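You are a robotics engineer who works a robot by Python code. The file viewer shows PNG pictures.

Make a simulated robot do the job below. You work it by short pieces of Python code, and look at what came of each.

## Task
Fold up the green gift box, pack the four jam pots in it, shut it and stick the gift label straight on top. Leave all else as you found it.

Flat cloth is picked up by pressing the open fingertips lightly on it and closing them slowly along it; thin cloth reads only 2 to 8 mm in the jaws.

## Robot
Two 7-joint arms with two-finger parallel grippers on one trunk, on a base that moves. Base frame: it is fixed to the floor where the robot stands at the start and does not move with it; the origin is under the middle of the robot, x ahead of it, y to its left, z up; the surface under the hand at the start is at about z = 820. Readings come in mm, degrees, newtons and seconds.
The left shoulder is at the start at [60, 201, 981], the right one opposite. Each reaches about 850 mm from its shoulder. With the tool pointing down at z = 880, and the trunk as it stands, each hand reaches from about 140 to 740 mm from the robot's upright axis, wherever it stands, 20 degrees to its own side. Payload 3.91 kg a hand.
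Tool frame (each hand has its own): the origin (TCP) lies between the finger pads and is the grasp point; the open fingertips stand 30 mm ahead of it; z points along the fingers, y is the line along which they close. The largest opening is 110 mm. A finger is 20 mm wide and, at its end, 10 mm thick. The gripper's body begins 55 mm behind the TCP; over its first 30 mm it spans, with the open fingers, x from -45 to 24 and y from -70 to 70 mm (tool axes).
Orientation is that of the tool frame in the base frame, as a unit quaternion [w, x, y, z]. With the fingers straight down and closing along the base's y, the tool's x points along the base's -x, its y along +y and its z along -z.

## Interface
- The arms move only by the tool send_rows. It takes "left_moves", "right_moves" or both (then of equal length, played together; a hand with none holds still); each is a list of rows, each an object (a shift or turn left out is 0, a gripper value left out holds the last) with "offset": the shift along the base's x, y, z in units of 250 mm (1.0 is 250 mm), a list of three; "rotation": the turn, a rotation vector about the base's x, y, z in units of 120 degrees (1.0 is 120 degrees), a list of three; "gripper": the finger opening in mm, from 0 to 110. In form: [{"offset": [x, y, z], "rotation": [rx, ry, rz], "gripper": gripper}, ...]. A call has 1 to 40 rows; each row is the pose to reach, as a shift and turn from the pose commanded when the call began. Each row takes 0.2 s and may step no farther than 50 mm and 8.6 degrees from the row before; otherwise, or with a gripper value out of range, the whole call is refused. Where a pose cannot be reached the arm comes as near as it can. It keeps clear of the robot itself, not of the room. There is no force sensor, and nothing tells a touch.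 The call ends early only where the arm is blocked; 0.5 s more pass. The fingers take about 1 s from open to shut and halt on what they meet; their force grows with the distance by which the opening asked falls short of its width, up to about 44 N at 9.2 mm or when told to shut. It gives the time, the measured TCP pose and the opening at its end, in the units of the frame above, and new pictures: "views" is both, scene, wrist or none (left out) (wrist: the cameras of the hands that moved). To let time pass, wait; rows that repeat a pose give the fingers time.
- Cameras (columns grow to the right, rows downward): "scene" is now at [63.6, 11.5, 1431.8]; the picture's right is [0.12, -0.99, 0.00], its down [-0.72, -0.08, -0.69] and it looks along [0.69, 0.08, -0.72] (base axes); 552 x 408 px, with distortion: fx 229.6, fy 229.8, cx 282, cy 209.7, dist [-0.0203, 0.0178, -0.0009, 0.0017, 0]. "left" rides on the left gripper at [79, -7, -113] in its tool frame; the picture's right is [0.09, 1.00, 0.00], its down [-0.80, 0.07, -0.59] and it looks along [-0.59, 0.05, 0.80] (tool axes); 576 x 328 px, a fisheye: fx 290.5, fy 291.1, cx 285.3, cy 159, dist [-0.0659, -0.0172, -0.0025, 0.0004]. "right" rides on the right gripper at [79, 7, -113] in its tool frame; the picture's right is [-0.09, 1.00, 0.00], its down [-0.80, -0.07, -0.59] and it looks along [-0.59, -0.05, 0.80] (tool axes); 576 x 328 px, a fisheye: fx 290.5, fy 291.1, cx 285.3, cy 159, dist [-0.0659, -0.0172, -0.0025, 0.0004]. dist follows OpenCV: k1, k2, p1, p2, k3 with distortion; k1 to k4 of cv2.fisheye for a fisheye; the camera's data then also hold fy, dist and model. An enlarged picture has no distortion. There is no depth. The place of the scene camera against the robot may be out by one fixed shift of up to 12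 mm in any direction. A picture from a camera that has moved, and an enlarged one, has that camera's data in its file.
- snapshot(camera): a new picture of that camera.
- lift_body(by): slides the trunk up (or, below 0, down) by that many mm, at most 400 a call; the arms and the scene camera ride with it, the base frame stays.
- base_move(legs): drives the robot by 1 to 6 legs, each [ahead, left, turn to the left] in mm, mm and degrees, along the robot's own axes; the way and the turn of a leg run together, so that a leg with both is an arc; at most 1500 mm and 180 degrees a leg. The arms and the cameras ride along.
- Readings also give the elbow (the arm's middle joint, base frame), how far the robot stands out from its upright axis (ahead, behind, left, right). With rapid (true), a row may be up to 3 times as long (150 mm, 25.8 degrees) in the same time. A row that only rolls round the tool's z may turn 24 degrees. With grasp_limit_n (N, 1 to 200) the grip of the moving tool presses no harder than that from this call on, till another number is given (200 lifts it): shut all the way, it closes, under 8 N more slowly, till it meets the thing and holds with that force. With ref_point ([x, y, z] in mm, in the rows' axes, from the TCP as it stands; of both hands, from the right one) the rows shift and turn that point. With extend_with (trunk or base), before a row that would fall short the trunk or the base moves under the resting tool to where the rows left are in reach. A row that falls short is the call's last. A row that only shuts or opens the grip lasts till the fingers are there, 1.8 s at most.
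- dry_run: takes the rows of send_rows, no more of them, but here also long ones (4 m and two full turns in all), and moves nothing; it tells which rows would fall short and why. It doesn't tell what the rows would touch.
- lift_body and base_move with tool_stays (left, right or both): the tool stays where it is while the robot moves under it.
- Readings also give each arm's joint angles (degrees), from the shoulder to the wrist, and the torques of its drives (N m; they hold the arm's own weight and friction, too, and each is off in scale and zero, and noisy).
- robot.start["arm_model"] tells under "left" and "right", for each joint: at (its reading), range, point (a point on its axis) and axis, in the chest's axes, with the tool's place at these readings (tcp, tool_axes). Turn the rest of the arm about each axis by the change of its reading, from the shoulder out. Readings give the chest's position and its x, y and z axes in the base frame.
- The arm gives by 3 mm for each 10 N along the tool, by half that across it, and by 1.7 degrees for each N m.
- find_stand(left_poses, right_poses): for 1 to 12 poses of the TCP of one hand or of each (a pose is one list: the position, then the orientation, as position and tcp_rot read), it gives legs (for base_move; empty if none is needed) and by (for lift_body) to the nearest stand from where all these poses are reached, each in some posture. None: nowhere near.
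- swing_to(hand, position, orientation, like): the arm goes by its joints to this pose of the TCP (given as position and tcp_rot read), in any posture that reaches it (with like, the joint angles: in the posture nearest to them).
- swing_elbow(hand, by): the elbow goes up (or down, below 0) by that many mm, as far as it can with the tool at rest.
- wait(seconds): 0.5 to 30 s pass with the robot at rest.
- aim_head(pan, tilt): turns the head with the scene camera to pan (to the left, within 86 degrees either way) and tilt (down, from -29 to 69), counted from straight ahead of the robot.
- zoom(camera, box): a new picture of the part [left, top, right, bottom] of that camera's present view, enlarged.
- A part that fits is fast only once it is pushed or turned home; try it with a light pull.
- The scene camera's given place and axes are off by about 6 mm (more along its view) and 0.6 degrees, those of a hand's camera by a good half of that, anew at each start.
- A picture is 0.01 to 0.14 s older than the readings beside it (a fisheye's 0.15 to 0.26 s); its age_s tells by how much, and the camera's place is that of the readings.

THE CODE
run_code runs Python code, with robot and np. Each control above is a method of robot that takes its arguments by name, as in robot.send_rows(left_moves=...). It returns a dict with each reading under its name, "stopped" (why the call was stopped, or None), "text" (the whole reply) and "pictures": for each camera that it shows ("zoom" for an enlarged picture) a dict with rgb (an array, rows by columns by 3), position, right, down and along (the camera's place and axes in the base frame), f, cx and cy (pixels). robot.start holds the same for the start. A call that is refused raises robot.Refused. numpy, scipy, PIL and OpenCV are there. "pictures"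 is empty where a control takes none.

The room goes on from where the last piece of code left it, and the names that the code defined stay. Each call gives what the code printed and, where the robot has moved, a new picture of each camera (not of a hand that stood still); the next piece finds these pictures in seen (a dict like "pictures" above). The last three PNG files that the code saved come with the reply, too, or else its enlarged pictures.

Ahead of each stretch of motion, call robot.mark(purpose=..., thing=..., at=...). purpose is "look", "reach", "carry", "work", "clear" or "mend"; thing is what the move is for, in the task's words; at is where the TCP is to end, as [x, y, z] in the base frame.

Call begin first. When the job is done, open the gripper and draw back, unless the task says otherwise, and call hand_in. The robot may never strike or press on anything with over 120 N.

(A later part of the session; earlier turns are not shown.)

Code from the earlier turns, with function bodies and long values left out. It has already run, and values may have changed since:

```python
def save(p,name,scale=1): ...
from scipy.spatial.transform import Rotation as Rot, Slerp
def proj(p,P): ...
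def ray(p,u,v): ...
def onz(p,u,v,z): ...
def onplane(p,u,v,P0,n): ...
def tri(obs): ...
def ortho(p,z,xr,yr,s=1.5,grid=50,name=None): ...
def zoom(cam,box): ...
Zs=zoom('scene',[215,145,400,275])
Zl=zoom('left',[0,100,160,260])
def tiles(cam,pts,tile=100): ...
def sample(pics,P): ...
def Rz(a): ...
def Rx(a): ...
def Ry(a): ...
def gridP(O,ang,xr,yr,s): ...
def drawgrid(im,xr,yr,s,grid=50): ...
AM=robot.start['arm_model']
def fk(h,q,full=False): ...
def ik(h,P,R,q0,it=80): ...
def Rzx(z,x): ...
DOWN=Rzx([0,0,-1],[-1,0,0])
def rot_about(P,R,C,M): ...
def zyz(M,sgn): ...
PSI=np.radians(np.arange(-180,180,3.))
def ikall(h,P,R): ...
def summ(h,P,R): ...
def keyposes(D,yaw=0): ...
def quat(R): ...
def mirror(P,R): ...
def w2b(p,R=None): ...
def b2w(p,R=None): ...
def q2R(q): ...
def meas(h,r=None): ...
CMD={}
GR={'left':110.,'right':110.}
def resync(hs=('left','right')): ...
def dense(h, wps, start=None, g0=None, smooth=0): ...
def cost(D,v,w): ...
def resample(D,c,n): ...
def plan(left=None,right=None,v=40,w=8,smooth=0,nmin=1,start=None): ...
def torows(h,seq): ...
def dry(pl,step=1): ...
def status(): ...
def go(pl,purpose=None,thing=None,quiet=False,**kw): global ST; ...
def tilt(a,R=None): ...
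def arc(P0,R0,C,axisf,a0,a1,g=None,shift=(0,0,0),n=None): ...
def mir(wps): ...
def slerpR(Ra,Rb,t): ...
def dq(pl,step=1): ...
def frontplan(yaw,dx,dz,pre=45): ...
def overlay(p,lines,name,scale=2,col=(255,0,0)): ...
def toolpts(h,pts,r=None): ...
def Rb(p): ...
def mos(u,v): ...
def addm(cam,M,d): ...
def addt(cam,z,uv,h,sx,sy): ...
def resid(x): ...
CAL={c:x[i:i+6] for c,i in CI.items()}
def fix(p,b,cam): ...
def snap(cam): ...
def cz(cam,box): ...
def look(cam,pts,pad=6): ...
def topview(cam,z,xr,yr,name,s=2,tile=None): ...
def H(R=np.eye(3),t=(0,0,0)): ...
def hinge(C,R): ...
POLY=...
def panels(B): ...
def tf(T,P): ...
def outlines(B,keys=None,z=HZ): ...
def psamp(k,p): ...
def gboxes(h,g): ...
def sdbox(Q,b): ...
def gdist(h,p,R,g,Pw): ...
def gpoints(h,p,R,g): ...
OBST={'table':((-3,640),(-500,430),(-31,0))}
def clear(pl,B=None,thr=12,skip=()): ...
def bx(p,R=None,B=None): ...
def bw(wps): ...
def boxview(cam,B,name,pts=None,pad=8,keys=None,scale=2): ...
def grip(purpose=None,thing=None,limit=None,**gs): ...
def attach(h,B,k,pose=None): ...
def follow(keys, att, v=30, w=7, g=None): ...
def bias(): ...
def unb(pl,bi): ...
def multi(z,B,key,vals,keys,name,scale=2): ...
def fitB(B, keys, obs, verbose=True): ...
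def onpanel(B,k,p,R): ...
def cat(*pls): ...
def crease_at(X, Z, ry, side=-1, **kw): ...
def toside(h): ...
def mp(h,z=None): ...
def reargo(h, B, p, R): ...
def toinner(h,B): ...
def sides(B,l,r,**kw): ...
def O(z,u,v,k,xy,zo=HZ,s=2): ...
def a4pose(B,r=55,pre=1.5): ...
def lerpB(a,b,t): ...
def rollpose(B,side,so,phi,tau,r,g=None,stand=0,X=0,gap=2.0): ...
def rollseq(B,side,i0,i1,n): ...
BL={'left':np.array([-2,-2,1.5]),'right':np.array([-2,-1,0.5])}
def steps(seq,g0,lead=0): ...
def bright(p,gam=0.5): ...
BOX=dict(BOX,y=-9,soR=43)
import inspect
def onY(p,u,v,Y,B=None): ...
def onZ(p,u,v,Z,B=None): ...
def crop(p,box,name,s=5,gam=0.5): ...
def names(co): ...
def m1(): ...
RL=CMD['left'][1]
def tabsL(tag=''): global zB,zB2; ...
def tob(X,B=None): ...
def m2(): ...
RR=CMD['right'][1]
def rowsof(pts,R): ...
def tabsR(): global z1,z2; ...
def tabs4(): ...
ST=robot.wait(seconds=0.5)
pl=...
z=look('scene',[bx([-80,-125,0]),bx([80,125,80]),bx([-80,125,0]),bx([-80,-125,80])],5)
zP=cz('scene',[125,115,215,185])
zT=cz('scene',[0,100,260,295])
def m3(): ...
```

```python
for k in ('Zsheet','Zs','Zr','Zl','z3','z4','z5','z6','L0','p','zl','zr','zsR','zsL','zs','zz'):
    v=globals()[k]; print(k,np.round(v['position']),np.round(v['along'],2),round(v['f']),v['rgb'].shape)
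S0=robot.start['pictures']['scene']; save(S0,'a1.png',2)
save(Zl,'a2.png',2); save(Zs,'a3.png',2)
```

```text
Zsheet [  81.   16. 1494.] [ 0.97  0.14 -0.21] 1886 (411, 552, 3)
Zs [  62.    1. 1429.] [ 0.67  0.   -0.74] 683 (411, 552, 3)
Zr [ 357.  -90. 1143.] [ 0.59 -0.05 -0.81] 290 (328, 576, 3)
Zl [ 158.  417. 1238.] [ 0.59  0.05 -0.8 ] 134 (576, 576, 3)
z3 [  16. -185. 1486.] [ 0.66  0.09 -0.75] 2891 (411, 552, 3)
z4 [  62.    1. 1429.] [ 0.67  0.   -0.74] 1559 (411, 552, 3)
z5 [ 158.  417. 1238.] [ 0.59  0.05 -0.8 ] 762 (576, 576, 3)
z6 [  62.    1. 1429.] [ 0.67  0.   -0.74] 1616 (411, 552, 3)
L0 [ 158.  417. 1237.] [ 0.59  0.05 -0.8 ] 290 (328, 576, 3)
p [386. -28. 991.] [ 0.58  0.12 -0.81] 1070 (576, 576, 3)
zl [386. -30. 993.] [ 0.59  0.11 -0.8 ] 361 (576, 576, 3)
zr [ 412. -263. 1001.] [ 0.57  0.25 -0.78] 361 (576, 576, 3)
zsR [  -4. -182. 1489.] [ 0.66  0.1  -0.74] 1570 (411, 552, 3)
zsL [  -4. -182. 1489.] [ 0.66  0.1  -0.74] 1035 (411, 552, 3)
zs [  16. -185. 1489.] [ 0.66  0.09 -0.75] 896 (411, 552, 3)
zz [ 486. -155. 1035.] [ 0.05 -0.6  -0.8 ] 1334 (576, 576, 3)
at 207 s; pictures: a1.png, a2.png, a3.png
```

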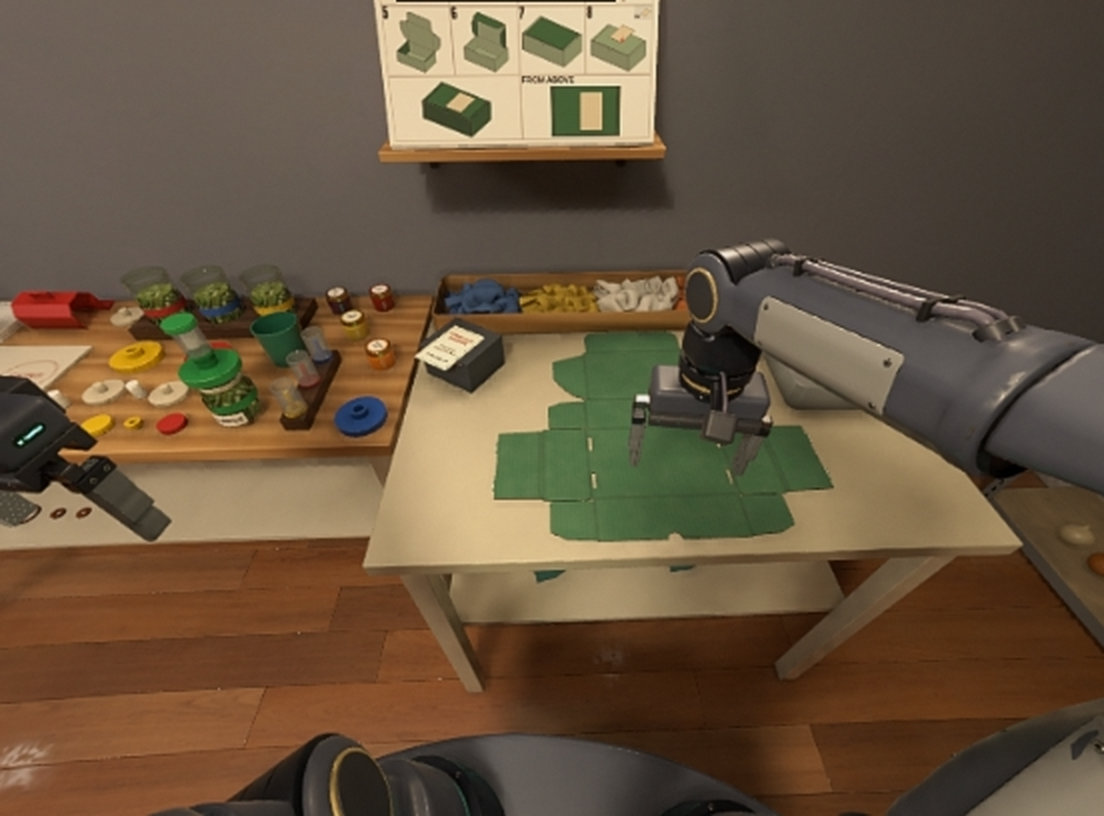

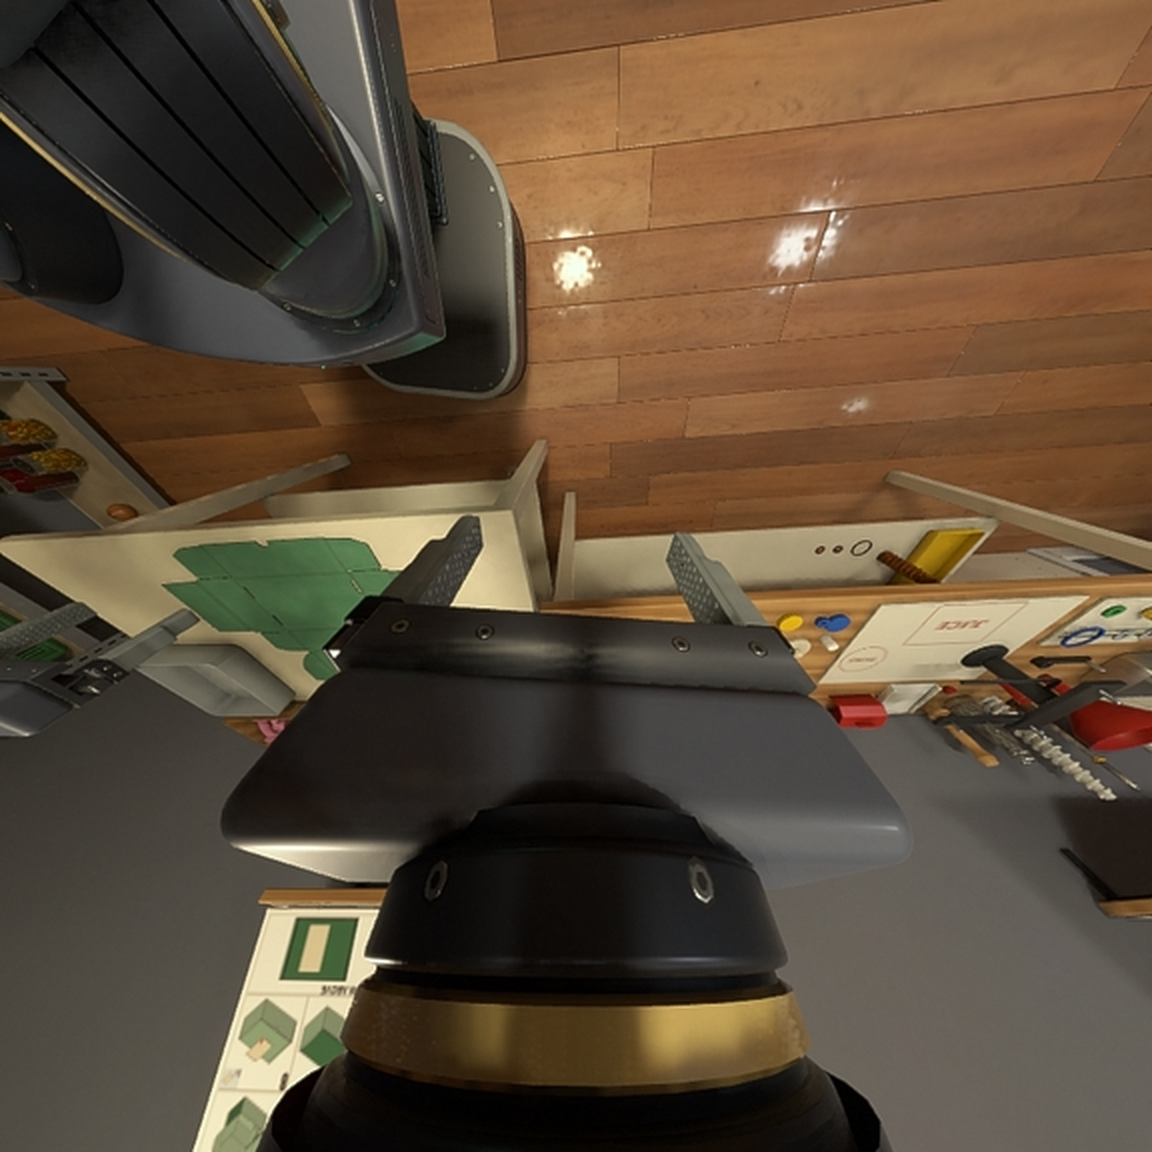

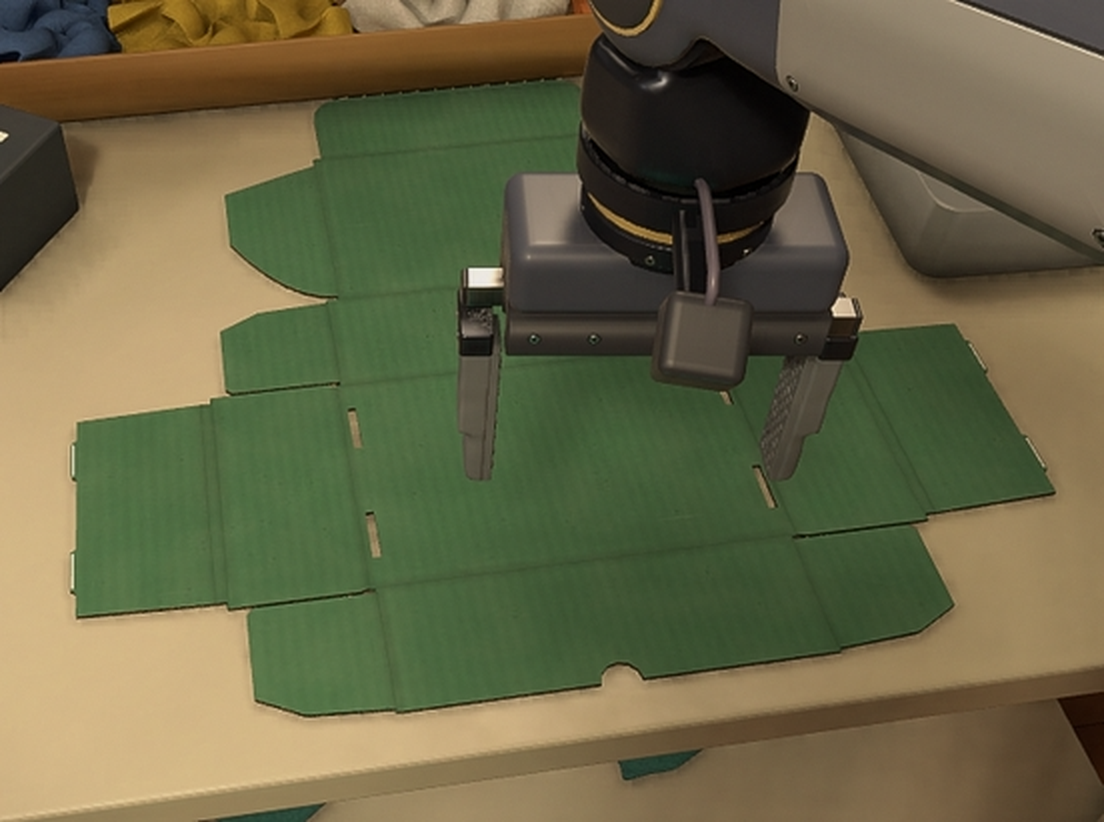

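```python
S0c=fix(S0,S0,'scene'); SN=snap('scene')
crop(S0c,(120,125,260,230),'a1.png',8,1.0)
def m4():
    for n,a,b in (('straw',(380.5/2,290.5/2),(532/2,236/2)),('black',(336/2,294/2),(295/2,249/2)),('pear',(352/2,318/2),(360/2,378/2))):
        X,r=tri([(S0c,a[0]-0.25,a[1]-0.25),(zP,*b)]); print(n,np.round(b2w(X),1),r,[np.round(b2w(onz(zP,*b,820+h)),0).tolist() for h in (30,50)])
    print('peach',[np.round(b2w(onz(S0c,378/2,346/2,820+h)),0).tolist() for h in (30,50)])
    print('leg L foot',np.round(b2w(onz(S0c,475/2,692/2,0))),np.round(b2w(onz(SN,428/2,640/2,0))),'leg R',np.round(b2w(onz(S0c,785/2,678/2,0))))
    print('table corners',np.round(b2w(onz(S0c,364/2,566/2,820))),np.round(b2w(onz(S0c,1020/2,545/2,820))),np.round(b2w(onz(S0c,432/2,335/2,820))))
    print('wood edge',np.round(b2w(onz(S0c,388/2,447/2,820))),np.round(b2w(onz(S0c,50/2,453/2,820))),'back',np.round(b2w(onz(S0c,425/2,291/2,820))))
    print('Zl floor: leg work',np.round(b2w(onz(Zl,540/2,440/2,0))),'leg wood',np.round(b2w(onz(Zl,570/2,492/2,0))),np.round(b2w(onz(Zl,892/2,475/2,0))))
    for uv in ((527,300),(520,380),(495,398),(400,392),(365,370),(490,150),(440,120)): print('base',uv,[np.round(onz(Zl,uv[0]/2,uv[1]/2,h))[:2].tolist() for h in (50,150,250)])
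    X,r=tri([(S0c,452/2,624/2),(SN,402/2,573/2)]); print('shelf corner',np.round(b2w(X)),r)
m4()
```

```text
straw [666.8 579.7  44.6] [1.3 1.3] [[695.0, 594.0, 30.0], [660.0, 576.0, 50.0]]
black [664.5 684.8  39.3] [1.7 1.7] [[684.0, 697.0, 30.0], [650.0, 675.0, 50.0]]
pear [559.7 616.3  42. ] [1.7 1.7] [[581.0, 629.0, 30.0], [551.0, 610.0, 50.0]]
peach [[469.0, 539.0, 30.0], [442.0, 527.0, 50.0]]
leg L foot [  26.  414. -820.] [  25.  410. -820.] leg R [  34. -454. -820.]
table corners [ -1. 453.   0.] [   2. -495.    0.] [545. 447.   0.]
wood edge [219. 469.   0.] [ 223. 1045.    0.] back [732. 495.   0.]
Zl floor: leg work [  29.  411. -820.] leg wood [ 255.  520. -820.] [ 266. 1966. -820.]
base (527, 300) [[-23.0, 249.0], [-8.0, 263.0], [7.0, 277.0]]
base (520, 380) [[182.0, 219.0], [180.0, 236.0], [178.0, 253.0]]
base (495, 398) [[244.0, 125.0], [237.0, 150.0], [230.0, 175.0]]
base (400, 392) [[255.0, -219.0], [247.0, -165.0], [239.0, -112.0]]
base (365, 370) [[200.0, -322.0], [196.0, -260.0], [193.0, -197.0]]
base (490, 150) [[-286.0, 161.0], [-248.0, 183.0], [-211.0, 204.0]]
base (440, 120) [[-318.0, 44.0], [-278.0, 76.0], [-238.0, 107.0]]
shelf corner [ 113.  438. -540.] [3. 3.]
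at 207 s; pictures: a1.png
```

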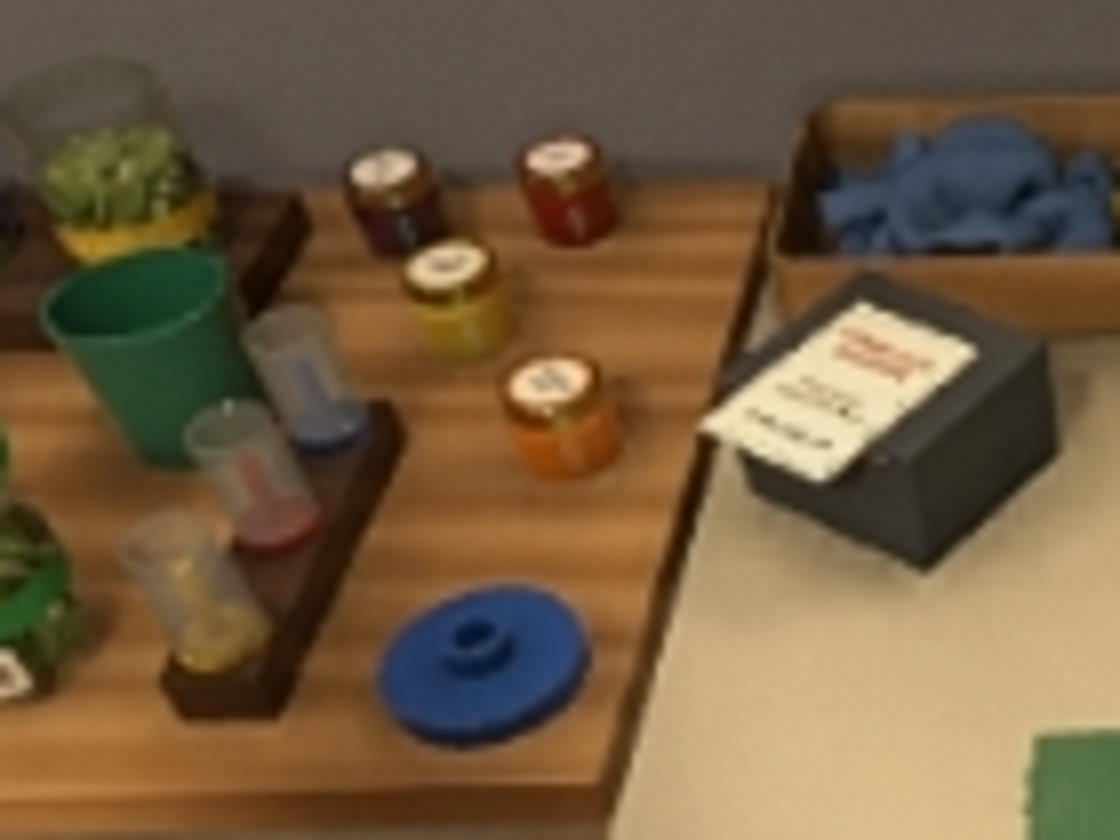

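```python
def chk(h,stand,p,R,zc=1040):
    M=Rz(-stand[2]); return summ(h,M@(np.array(p,float)-[stand[0],stand[1],zc-820]),M@R)
print([j['range'] for j in AM['right']['joints']] if 'joints' in AM['right'] else AM['right'].keys())
def m5():
    # pot size
    for n,(u0,v0,u1,v1),c in (('straw lid',(472,257,596,232),(667,580,40)),('straw body',(492,318,624,300),(667,580,15)),('pear lid',(297,402,426,375),(560,616,40))):
        d=np.linalg.norm(w2b(c)-zP['position']); print(n,round(d*np.linalg.norm(ray(zP,u0/2,v0/2)-ray(zP,u1/2,v1/2)),1))
    for st in ((-70,760,15),(-60,770,10),(-50,770,0)):
        print(st)
        for n,p in (('peach',(452,531,38)),('pear',(560,616,38)),('straw',(667,580,38)),('black',(665,685,38)),('black up',(665,685,120)),('box1',(125,165,40)),('box2',(75,265,40)),('boxup',(100,215,150))):
            print('  ',n,chk('right',st,p,DOWN))
m5()
```

```text
dict_keys(['at', 'range', 'point', 'axis', 'slides', 'tcp', 'tool_axes'])
straw lid 51.8
straw body 55.0
pear lid 49.4
(-70, 760, 15)
   peach b0 psi -27..114 best -27 m51 [-23, 51, -65, 100, 38, 47, -36] | b1 psi -27..114 best 72 m36 [65, 56, 71, 100, 104, -78, -136]
   pear b0 psi -27..123 best 0 m60 [-5, 52, -25, 73, 0, 54, 4] | b1 psi -27..123 best 72 m32 [40, 64, 61, 73, 106, -81, -139]
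   straw b0 psi -27..147 best -27 m27 [3, 73, -49, 30, 28, 78, -7] | b1 psi 42..138 best 90 m7 [27, 78, 73, 30, 91, -92, -165]
   black b0 psi -27..147 best -27 m22 [-4, 78, -48, 25, 27, 81, 4] | b1 psi 18..147 best 90 m14 [16, 82, 71, 25, 90, -92, -158]
   black up b0 psi -27..147 best -27 m14 [-4, 74, -49, 17, 27, 92, 6] | b1 psi 21..147 best 90 m10 [10, 77, 71, 17, 91, -99, -162]
   box1 b0 psi -27..14 best -27 m53 [53, 29, -55, 98, 37, 48, -107] | b1 psi -27..14 best -27 m21 [53, 29, -55, 98, -143, -48, 73]
   box2 b0 psi -27..0 best -27 m30 [38, 23, -73, 122, 45, 40, -124] | b1 psi -27..-12 best -27 m29 [38, 23, -73, 122, -135, -40, 56]
   boxup b0 psi -27..-3 best -27 m46 [16, 19, -97, 105, 30, 60, -106] | b1 psi -27..-18 best -27 m13 [16, 19, -97, 105, -150, -60, 74]
(-60, 770, 10)
   peach b0 psi -27..114 best -27 m52 [-26, 53, -63, 99, 38, 48, -36] | b1 psi -27..114 best 72 m35 [58, 57, 69, 99, 104, -78, -137]
   pear b0 psi -27..126 best 0 m59 [-9, 54, -25, 71, 0, 55, 4] | b1 psi -27..126 best 75 m31 [35, 67, 62, 71, 104, -83, -140]
   straw b0 psi -27..147 best -27 m23 [0, 76, -48, 25, 27, 80, -6] | b1 psi 51..129 best 90 m5 [20, 81, 72, 25, 90, -92, -167]
   black b0 psi -27..147 best -27 m17 [-7, 82, -48, 19, 27, 83, 5] | b1 psi 18..147 best 90 m11 [9, 85, 70, 19, 90, -92, -161]
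   black up b0 psi -27..147 best -27 m4 [-5, 79, -48, 7, 27, 96, 8] | b1 psi 21..147 best 84 m4 [0, 80, 64, 7, 97, -99, -167]
   box1 b0 psi -27..24 best -27 m54 [46, 31, -58, 98, 37, 49, -106] | b1 psi -27..24 best -27 m21 [46, 31, -58, 98, -143, -49, 74]
   box2 b0 psi -27..6 best -27 m30 [30, 24, -75, 121, 45, 40, -122] | b1 psi -27..-12 best -27 m29 [30, 24, -75, 121, -135, -40, 58]
   boxup b0 psi -27..0 best -27 m46 [10, 21, -98, 105, 29, 60, -105] | b1 psi -27..-18 best -27 m13 [10, 21, -98, 105, -151, -60, 75]
(-50, 770, 0)
   peach b0 psi -27..117 best -27 m58 [-34, 58, -59, 94, 36, 50, -31] | b1 psi -27..117 best 72 m34 [43, 61, 64, 94, 104, -78, -137]
   pear b0 psi -27..129 best 0 m55 [-17, 61, -23, 63, 0, 59, 5] | b1 psi -27..129 best 78 m29 [21, 74, 62, 63, 101, -85, -143]
   straw far
   black far
   black up far
   box1 b0 psi -27..114 best -27 m52 [27, 34, -64, 100, 38, 48, -103] | b1 psi -27..114 best -27 m21 [27, 34, -64, 100, -142, -48, 77]
   box2 b0 psi -27..14 best -27 m29 [11, 29, -81, 123, 46, 39, -119] | b1 psi -27..14 best -27 m29 [11, 29, -81, 123, -134, -39, 61]
   boxup b0 psi -27..6 best -27 m45 [-6, 26, -101, 107, 30, 60, -102] | b1 psi -27..-18 best -27 m13 [-6, 26, -101, 107, -150, -60, 78]
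at 207 s; pictures: none, as the robot has not moved
```

```python
BL['left']=np.array([-1.8,-2.5,1.2]); BL['right']=np.array([-2.0,-1.0,1.0])
pl={'left':rowsof([(66.8,116,110,22),(66.8,112,115,22),(66.6,106.6,113,22),(66.5,106.3,100,22),(66.5,106.3,87,22),(66.5,106.3,84,0),(66.5,106.3,84,0),(66.5,106.3,84,0)],RL)}
plr=plan(right=[([62,-135,135],RR,22),([-10,-190,215],DOWN,30)],smooth=20,nmin=8)
pl['right']=plr['right']; print(len(pl['left']),len(pl['right']))
print(dq(pl))
go(unb(pl,BL),'reach','green gift box',hand='left',grasp_limit_n=20)
```

```text
8 8
OK
t 209.1 chest [-63.9, -193.1, 1040.6]
left W [ 66.4 107.5  84.7] err [-1.9 -1.3  1.9] roterr [ 0.2  0.2 -0.1] open 8.7 q [-20, 49, -11, 79, -14, 57, 20] tq [-6.32, -15.82, 0.95, -5.11, -0.14, -0.07, 0.05]
right W [  -8.7 -189.9  216.2] err [-0.7 -0.9  2.2] roterr [ 0.2 -0.   0.3] open 30.3 q [37, 49, 82, 91, 118, -98, -132] tq [-4.66, -13.61, 5.29, -3.67, -0.04, -0.18, 0.01]
at 209 s; pictures: scene, right, left
```

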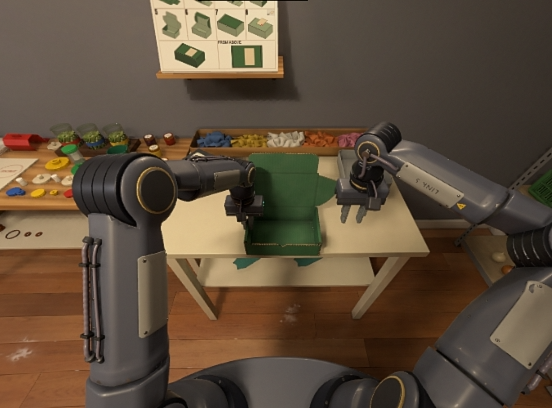

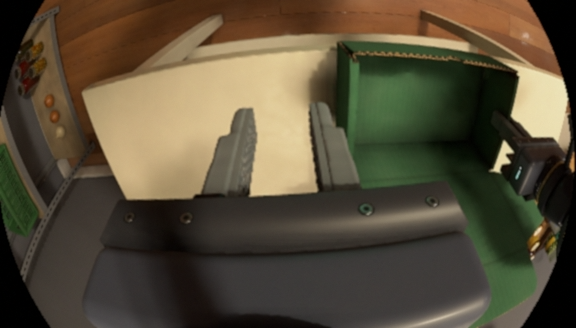

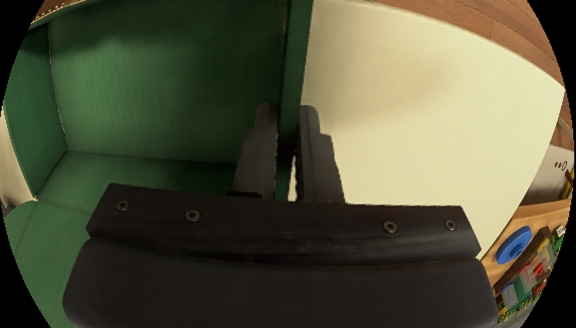

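```python
BL['left']=np.array([-1.9,-1.3,1.9])
pl=plan(left=[([105.5,285.3,84.7],DOWN,0)],v=24)
# ease in and out
def ease(h,p1,R1,n,g=None,start=None,bi=None):
    p0,R0=(start or (CMD[h][0]+(BL[h] if bi is None else bi),CMD[h][1])); out=[]
    for i in range(1,n+1):
        t=i/n; s=t*t*(3-2*t)*0.7+0.3*t
        out.append((p0+(np.array(p1,float)-p0)*s,slerpR(R0,R1,s),GR[h] if g is None else g))
    return out
pl={'left':ease('left',[105.5,285.3,84.7],DOWN,8)}
print(dq(pl))
go(unb(pl,BL),'carry','green gift box')
BOX.update(x=104,y=170,rz=0,soR=90,ssR=90,siR=90,ssL=90,siL=90,feR=90,reR=90)
tabs4()
```

```text
OK
t 211.2 chest [-64.0, -192.8, 1040.6]
left W [106.  283.9  84.9] err [-1.4 -2.7  2.1] roterr [ 0.   0.1 -0.2] open 8.7 q [0, 48, -11, 69, -13, 62, -2] tq [-6.66, -15.45, 0.5, -4.96, -0.3, 0.03, 0.08]
right W [  -9.1 -190.3  215.7] err [-1.1 -1.3  1.7] roterr [ 0.1 -0.   0.3] open 30.3 q [37, 49, 82, 91, 118, -98, -132] tq [-4.92, -13.83, 5.38, -2.99, 0.02, -0.08, -0.07]
at 211 s; pictures: scene, left, tabs.png
```

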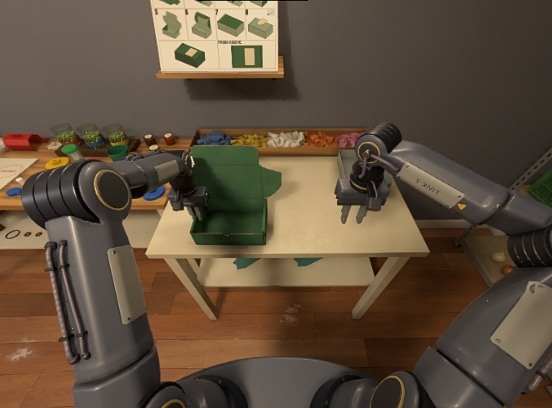

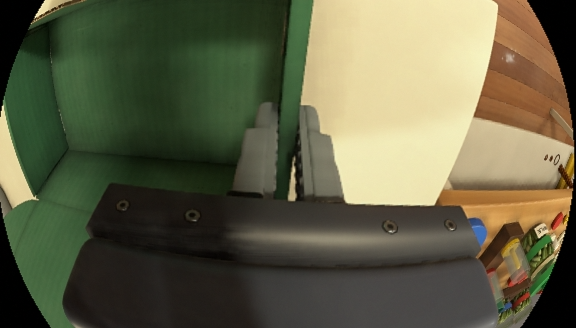

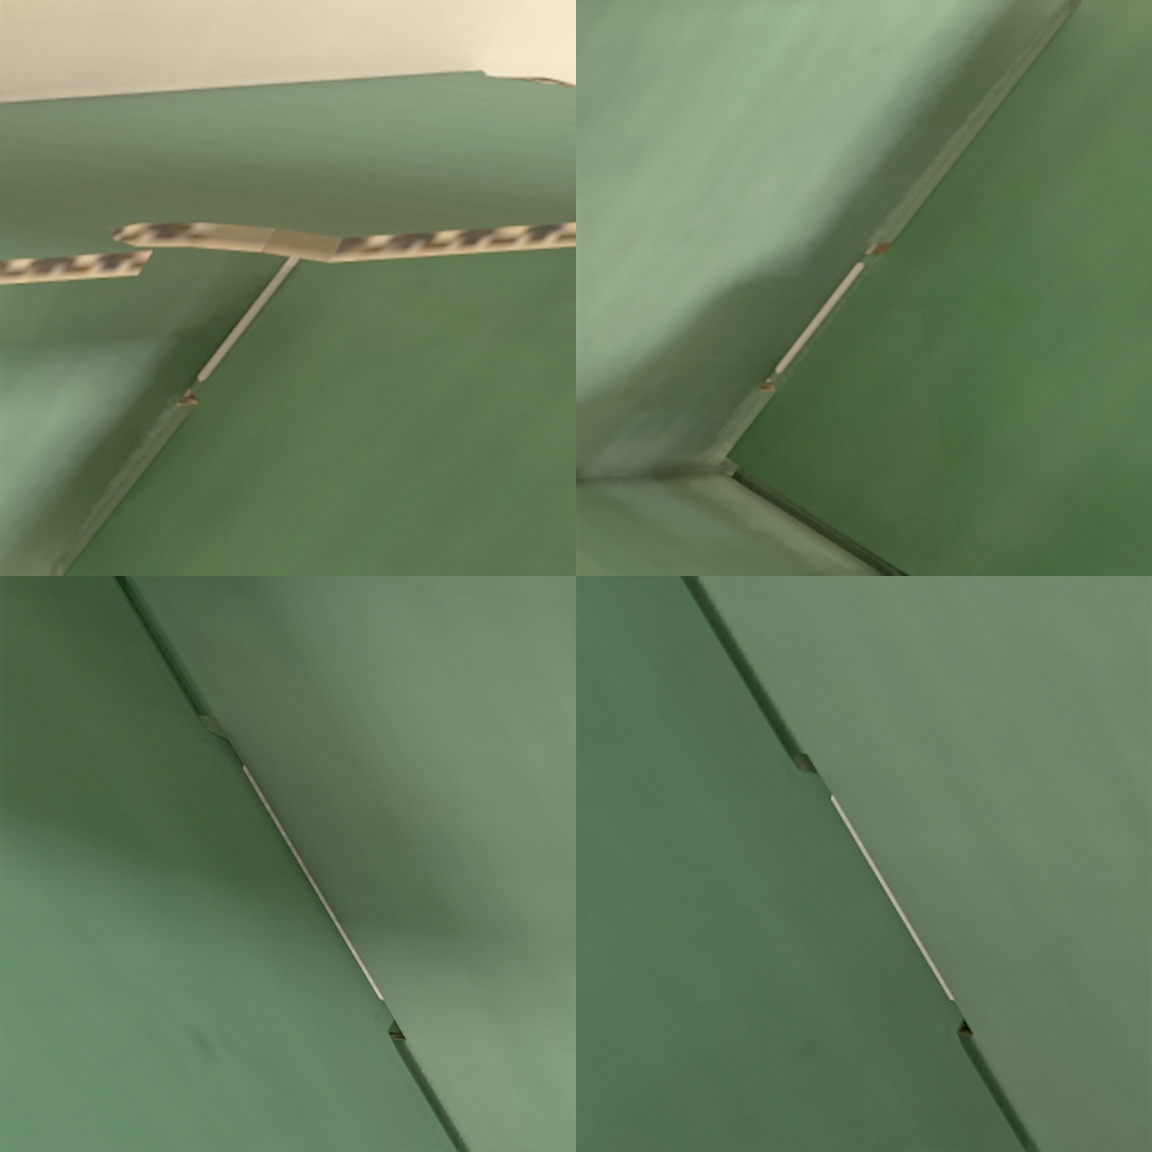

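```python
RT=Ry(-25)@DOWN
print(RT[:,2])
pl={'left':[(CMD['left'][0],DOWN,24)]*2}
pl=plan(left=[(np.array([106,286,135.]),DOWN,24),(np.array([-150,300,260.]),RT,24)],smooth=30,v=42,start=pl)
print(dq(pl),len(pl['left']))
RP=Ry(-10)@DOWN
print(chk('right',(-483,0,0),(-70,-190,280),RP))
go(pl,'clear','green gift box',hand='left')
tabsL()
zP=cz('scene',[125,115,245,205]); save(zP,'a3.png',2)
```

```text
[ 0.42  0.   -0.91]
OK 10
b0 psi -27..96 best 6 m48 [-79, 16, -73, 101, -6, 66, 8] | b1 psi -27..96 best 57 m29 [48, 25, 86, 101, 133, -85, -135]
t 214.1 chest [-64.3, -192.0, 1041.5]
left W [-151.2  297.5  261.8] err [-1.2 -2.5  1.8] roterr [ 0.2 -0.3  0.3] open 23.8 q [-11, -22, -10, 124, -28, 54, 8] tq [-0.37, 0.27, 1.57, -6.58, -0.01, -0.3, -0.04]
right W [  -9.2 -190.2  215.7] err [-1.2 -1.2  1.7] roterr [ 0.1 -0.   0.1] open 30.3 q [37, 50, 82, 91, 118, -98, -132] tq [-4.71, -13.5, 5.55, -3.14, -0.05, 0.03, -0.04]
at 214 s; pictures: scene, left, a1.png, a2.png, a3.png
```

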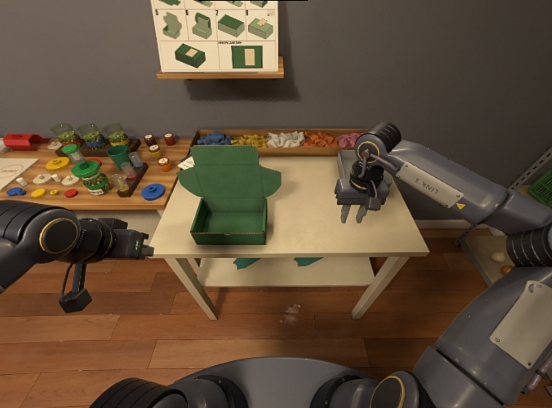

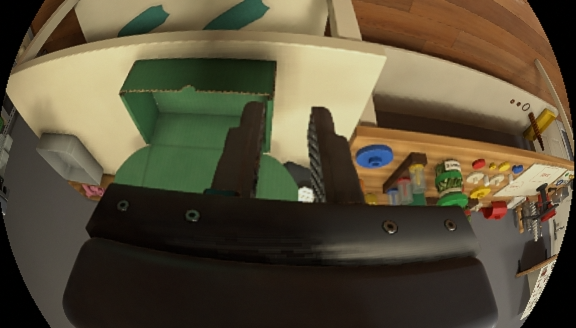

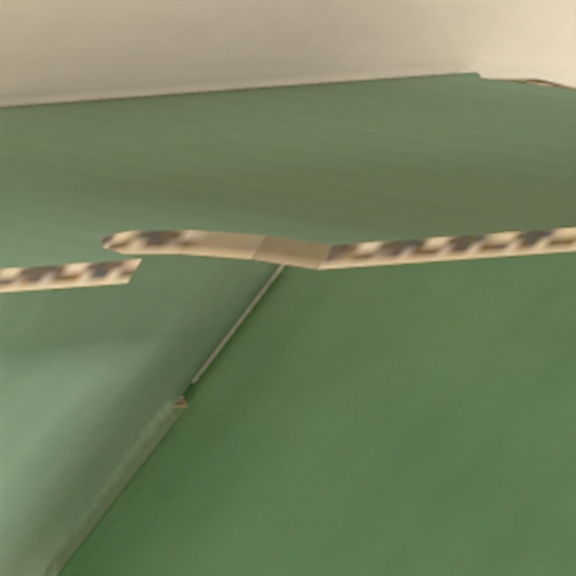

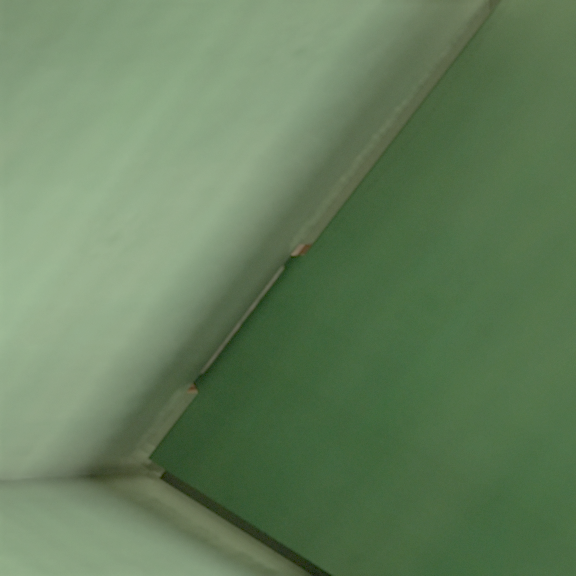

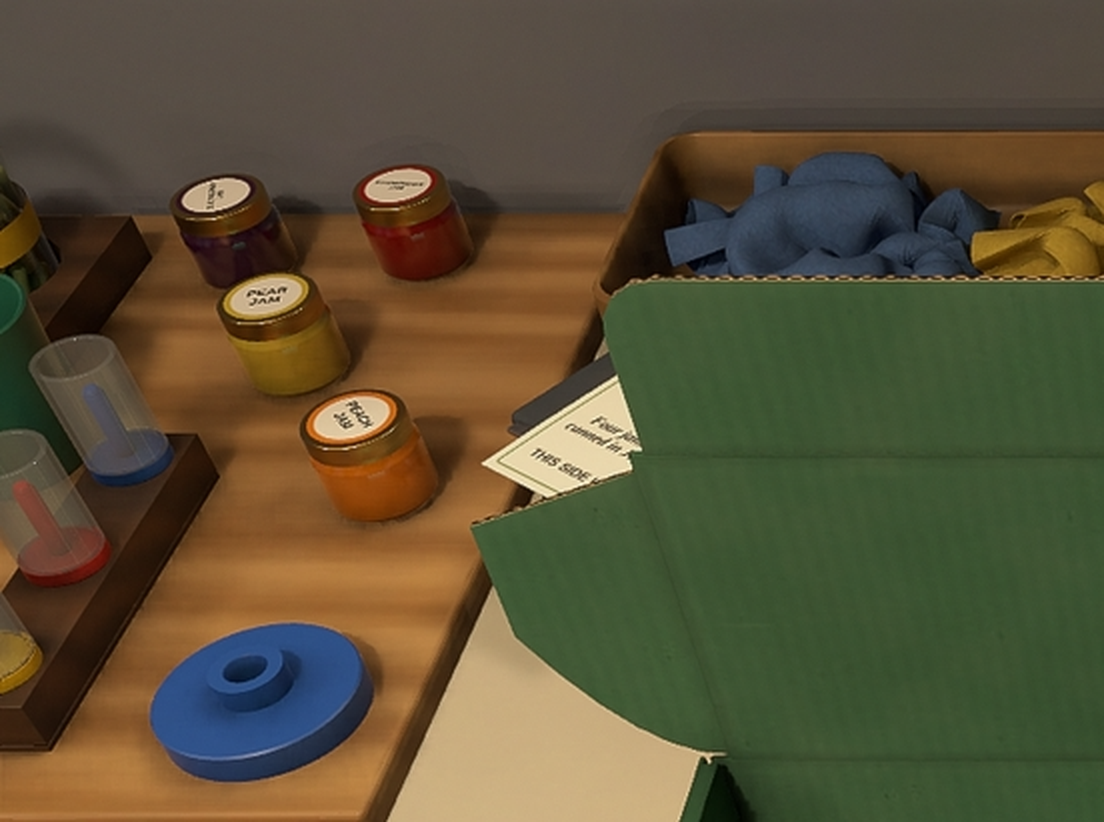

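```python
def fk(h,q):
    m=AM[h]; pts=[np.array(x,float) for x in m['point']]; ax=[np.array(x,float) for x in m['axis']]
    P=np.array(m['tcp'],float); Rt=np.array(m['tool_axes'],float).T
    for i in range(7):
        M=Rot.from_rotvec(ax[i]/np.linalg.norm(ax[i])*np.radians(q[i]-m['at'][i])).as_matrix(); o=pts[i].copy()
        for j in range(i+1,7): pts[j]=o+M@(pts[j]-o); ax[j]=M@ax[j]
        P=o+M@(P-o); Rt=M@Rt
    return P,Rt,pts
def c2w(p):
    return b2w(np.array(ST['chest position'])+np.array(p)@np.array(ST['chest axes']))
def m6():
    print(AM['right']['range'])
    q0=np.array(ST['right_joint angles']); P,Rt,pts=fk('right',q0); print(np.round(c2w(P)),np.round(Rt[:,2],2))
    P=np.array((-70+483,-190,280-221.)); o=ikall('right',P,RP)
    q,m,E=o[0]
    for i in range(len(PSI)):
        if -40<np.degrees(PSI[i])<70 and i%4==0: print(round(np.degrees(PSI[i])),np.round(q[i]),round(m[i]),np.round(c2w(E[i])))
    i=np.argmin(abs(np.degrees(PSI)-15)); q1=q[i]
    for t in np.linspace(0,1,9):
        P,Rt,pts=fk('right',q0+(q1-q0)*t); print(round(t,2),'tcp',np.round(c2w(P)),'z',np.round(Rt[:,2],2),'wrist',np.round(c2w(pts[5])),'elbow',np.round(c2w(pts[3])))
    return q1
qlike=m6()
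POTPIX={'straw':(398.5,185.5),'black':(216,196),'pear':(265,296),'peach':(351,418.5)}
zP1=zP
for n,(u,v) in POTPIX.items(): print(n,np.round(b2w(onz(zP1,u/2-.25,v/2-.25,863)),1))
```

```text
[[-129.0, 129.0], [-84.0, 118.0], [-147.0, 147.0], [2.0, 152.0], [-164.0, 164.0], [-115.0, 115.0], [-172.0, 172.0]]
[  -9. -190.  216.] [ 0.  0. -1.]
-36 [ -80.   47. -103.  102.   32.   74.  -27.] 41 [-379.  -51.  522.]
-24 [-83.  38. -97. 102.  22.  69. -18.] 46 [-394.  -97.  542.]
-12 [-84.  29. -90. 102.  11.  67.  -8.] 45 [-403. -147.  555.]
0 [-82.  20. -80. 102.  -0.  66.   2.] 47 [-404. -200.  559.]
12 [-72.  12. -62. 102. -12.  67.  13.] 48 [-399. -252.  555.]
24 [-24.   6.  -7. 102. -23.  70.  23.] 45 [-387. -301.  542.]
36 [ 33.  11.  57. 102. -33.  74.  32.] 41 [-368. -346.  522.]
48 [ 46.  19.  78. 102. -41.  80.  40.] 35 [-345. -384.  495.]
60 [ 49.  28.  89. 102. -49.  87.  46.] 28 [-317. -414.  462.]
0.0 tcp [  -9. -190.  216.] z [ 0.  0. -1.] wrist [  -9. -191.  421.] elbow [-215. -421.  374.]
0.12 tcp [  74. -155.  211.] z [ 0.41 -0.12 -0.91] wrist [ -10. -130.  397.] elbow [-204. -374.  414.]
0.25 tcp [ 135. -110.  246.] z [ 0.75 -0.08 -0.66] wrist [-18. -93. 381.] elbow [-209. -329.  451.]
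0.38 tcp [157. -51. 293.] z [ 0.9   0.13 -0.42] wrist [-28. -77. 378.] elbow [-228. -291.  484.]
0.5 tcp [138.   3. 323.] z [ 0.86  0.39 -0.33] wrist [-39. -76. 390.] elbow [-258. -262.  511.]
0.62 tcp [ 95.  23. 323.] z [ 0.72  0.55 -0.43] wrist [-52. -89. 412.] elbow [-294. -245.  532.]
0.75 tcp [ 45.  -8. 304.] z [ 0.55  0.51 -0.66] wrist [ -68. -114.  439.] elbow [-332. -240.  545.]
0.88 tcp [ -7. -85. 286.] z [ 0.38  0.3  -0.87] wrist [ -85. -147.  465.] elbow [-368. -247.  552.]
1.0 tcp [ -67. -188.  280.] z [ 0.17  0.   -0.98] wrist [-102. -189.  482.] elbow [-396. -264.  553.]
straw [671.9 583.   43. ]
black [660.8 681.7  43. ]
pear [561.1 617.1  43. ]
peach [453.3 534.4  43. ]
at 214 s; pictures: none, as the robot has not moved
```

```python
def m7(Pw):
    q0=np.array(ST['right_joint angles'])
    q,m,E=ikall('right',np.array(Pw)+[483,0,-221.],RP)[0]
    i=np.argmin(abs(np.degrees(PSI)-6)); q1=q[i]; print(np.round(q1),m[i])
    for t in np.linspace(0,1,7):
        P,Rt,pts=fk('right',q0+(q1-q0)*t); print(round(t,2),'tcp',np.round(c2w(P)),'z',np.round(Rt[:,2],2),'elbow',np.round(c2w(pts[3])))
    return q1
PT=np.array([-70,-300,250.]); qlike=m7(PT)
pb,Rb_=w2b(PT,RP)
robot.mark(purpose='reach',thing='jam pots',at=[float(x) for x in pb])
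ST=robot.swing_to(hand='right',position=[float(x) for x in pb],orientation=[float(x) for x in quat(Rb_)],like=[float(x) for x in qlike])
print(ST['stopped'],ST['time_s']); resync(['right']); status(); print(ST['stands out'],ST['right_elbow'],ST['left_elbow'])
```

```text
[-69.  15. -83. 103.  -3.  61. -13.] 49.02353750536331
0.0 tcp [  -9. -190.  216.] z [ 0.  0. -1.] elbow [-215. -421.  374.]
0.17 tcp [  91. -161.  187.] z [ 0.46 -0.19 -0.87] elbow [-200. -357.  424.]
0.33 tcp [ 158. -131.  217.] z [ 0.8  -0.13 -0.59] elbow [-213. -297.  470.]
0.5 tcp [ 168. -100.  254.] z [ 0.89  0.12 -0.44] elbow [-248. -252.  507.]
0.67 tcp [ 129. -113.  266.] z [ 0.78  0.27 -0.57] elbow [-296. -226.  535.]
0.83 tcp [  52. -189.  258.] z [ 0.55  0.19 -0.81] elbow [-347. -222.  551.]
1.0 tcp [ -67. -299.  250.] z [ 0.17  0.   -0.98] elbow [-390. -237.  556.]
None 219.4
left W [-151.   297.9  261.7] err [-1.  -2.1  1.7] roterr [ 0.3 -0.2  0.4] open 23.8 q [-11, -21, -10, 124, -28, 54, 8] tq [-0.56, -0.03, 1.8, -6.32, -0.14, -0.38, 0.01]
right W [ -70.5 -299.7  250.5] err [0. 0. 0.] roterr [0. 0. 0.] open 30.3 q [-70, 12, -83, 103, -6, 61, -10] tq [-3.05, -0.27, 0.85, -5.8, -0.07, -0.27, -0.04]
[446.0, 287.0, 396.0, 357.0] [51.5, -427.4, 1374.2] [-175.6, 126.9, 1330.5]
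at 219 s; pictures: scene, right
```

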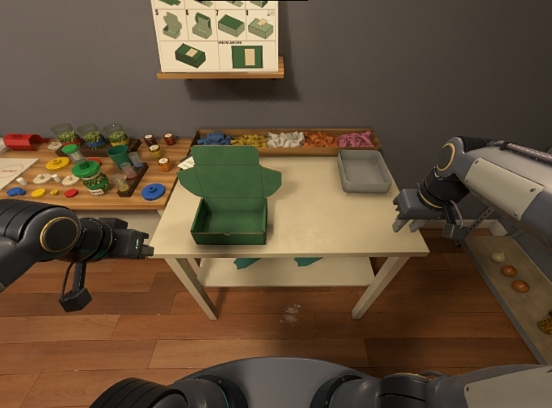

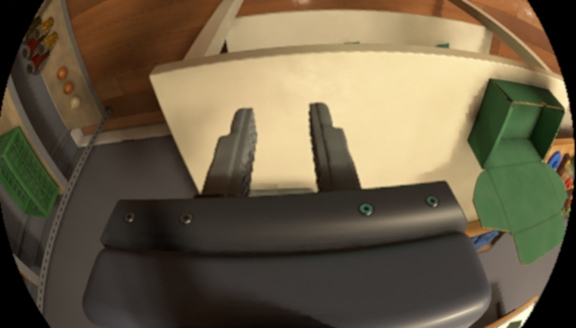

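```python
zb=look('scene',[bx([-85,-180,0]),bx([90,180,295]),bx([-85,180,0]),bx([90,-180,295])],3); save(zb,'a1.png',2)
boxview('scene',BOX,'a2.png') if False else None
zs_=cz('scene',[150,0,285,75]); save(zs_,'a3.png',2)
for st in ((-80,775,10),):
    for n,p_ in (('peach',(453,534,38)),('pear',(561,617,38)),('straw',(672,583,38)),('straw up',(672,583,130)),('black',(661,682,38)),('black up',(661,682,130)),('box1',(134,122,40)),('box2',(75,218,40)),('boxup',(100,170,170))):
        print('  ',n,chk('right',st,p_,RP).split('|')[0])
```

```text
   peach b0 psi -27..126 best -27 m49 [-27, 53, -64, 102, 49, 39, -45] 
   pear b0 psi -27..138 best 21 m68 [6, 50, 1, 76, -30, 46, 22] 
   straw b0 psi -27..147 best -27 m30 [-3, 74, -49, 33, 29, 67, -9] 
   straw up b0 psi -27..147 best -27 m24 [-4, 69, -50, 26, 28, 78, -7] 
   black b0 psi -27..147 best -27 m32 [-12, 77, -49, 35, 28, 66, 0] 
   black up b0 psi -27..147 best -27 m26 [-13, 71, -50, 29, 26, 77, 2] 
   box1 b0 psi -27..132 best -18 m63 [65, 30, -35, 87, 37, 52, -104] 
   box2 b0 psi -27..9 best -27 m41 [47, 26, -63, 111, 53, 49, -128] 
   boxup b0 psi -27..3 best -6 m53 [64, 7, -33, 93, 18, 61, -94]
at 219 s; pictures: a1.png, a3.png
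```

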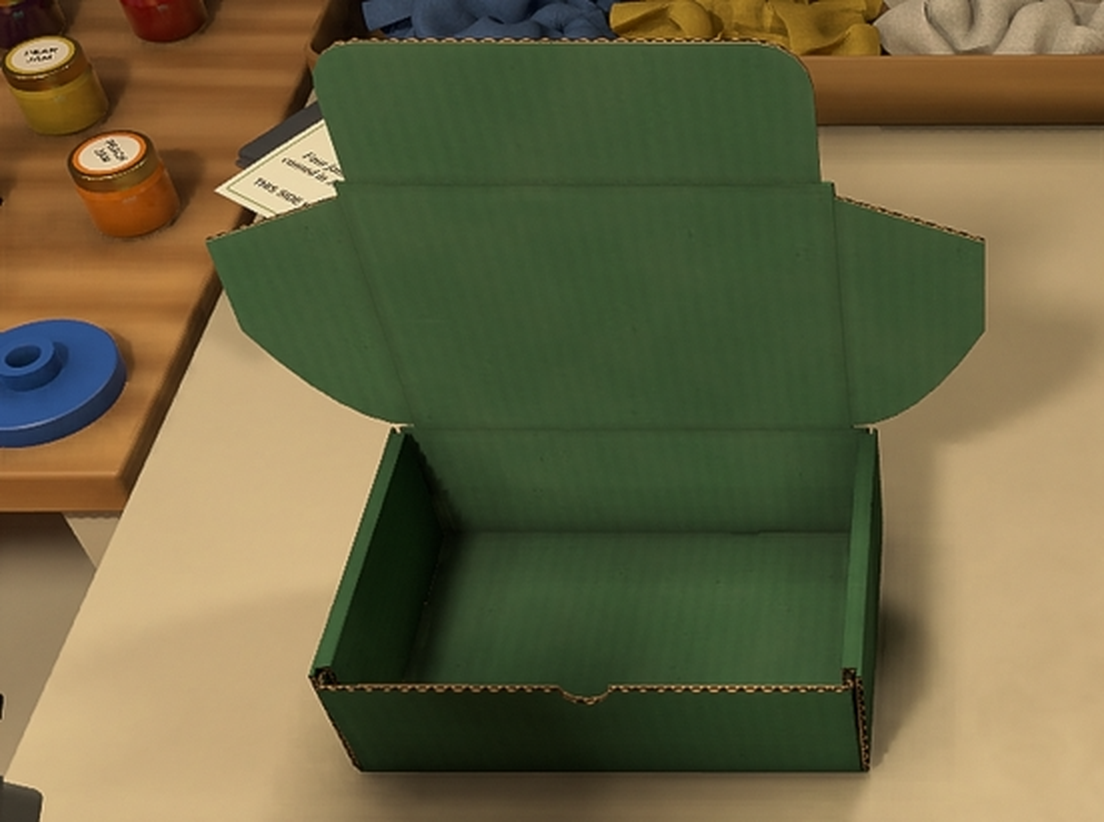

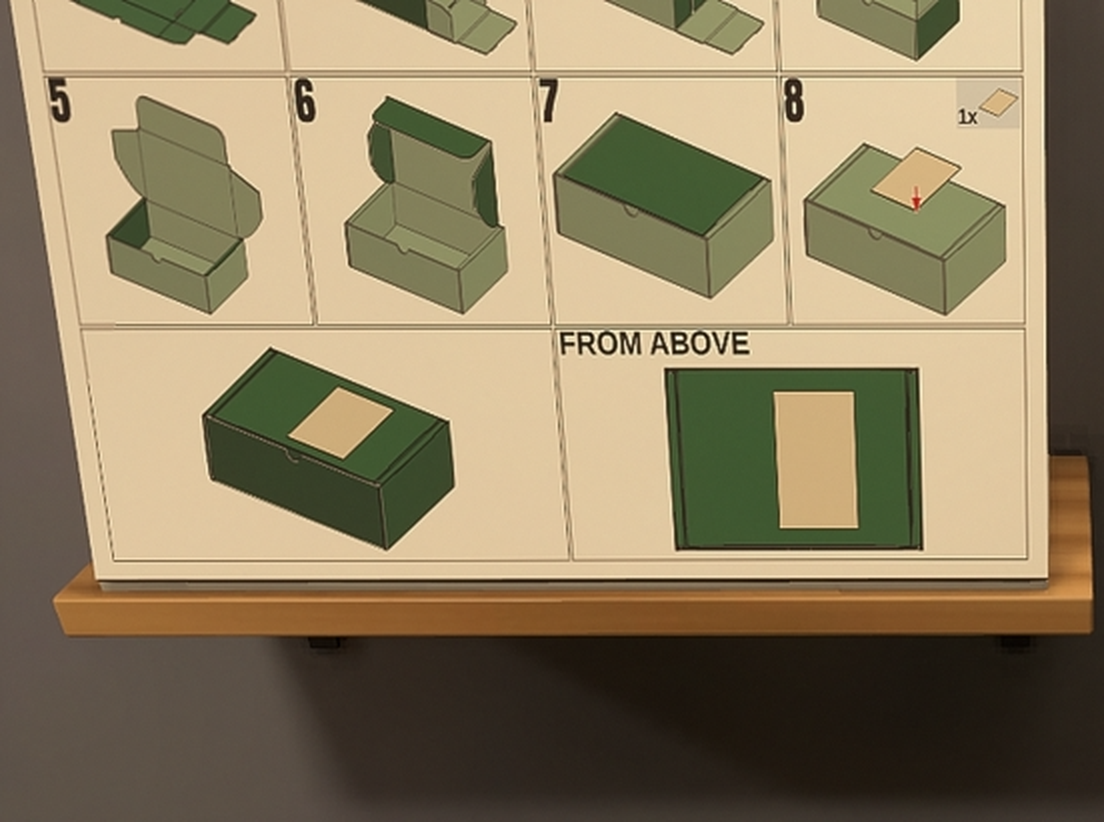

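```python
print(POLY['df'],POLY['front'],POLY['lid'],POLY['tuck'])
obs_=[O(zb,206,242,'dfL',(114,65)),O(zb,243,331,'dfL',(61,65)),O(zb,985,242,'dfR',(114,-65)),O(zb,985,330,'dfR',(61,-65)),
 O(zb,337,184,'lid',(144.5,107.5)),O(zb,833,185,'lid',(144.5,-107.5)),O(zb,322,685,'front',(-74.6,114.9)),O(zb,853,685,'front',(-74.6,-114.9)),
 O(zb,362,769,'front',(0,114.9),0),O(zb,862,770,'front',(0,-114.9),0),O(zb,412,428,'lid',(0,107.5)),O(zb,852,429,'lid',(0,-107.5))]
BOX=fitB(BOX,['x','y','rz','front','back','lid'],obs_)
overlay(zb,outlines(BOX),'a1.png',2)
```

```text
[(149.89999999999998, 107.5), (154.39999999999998, 125), (168.39999999999998, 143), (188.39999999999998, 160), (209.39999999999998, 172.5), (262.4, 172.5), (285.9, 107.5)] [(-73.8, -114.9), (-73.8, 114.9), (-148.39999999999998, 114.9), (-148.39999999999998, -114.9)] [(148.39999999999998, -107.5), (148.39999999999998, 107.5), (292.9, 107.5), (292.9, -107.5)] [(292.9, -103), (292.9, 103), (344.9, 103), (356.9, 98), (362.9, 86), (362.9, -86), (356.9, -98), (344.9, -103)]
{'x': 191.2, 'y': 193.4, 'rz': 4.4, 'front': 160.4, 'back': 80.0, 'lid': 33.6} res [149.3 145.9 146.5 142.3  74.   60.8  30.8  37.9   8.9  12.6  33.9  26.2]
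at 219 s; pictures: a1.png
```

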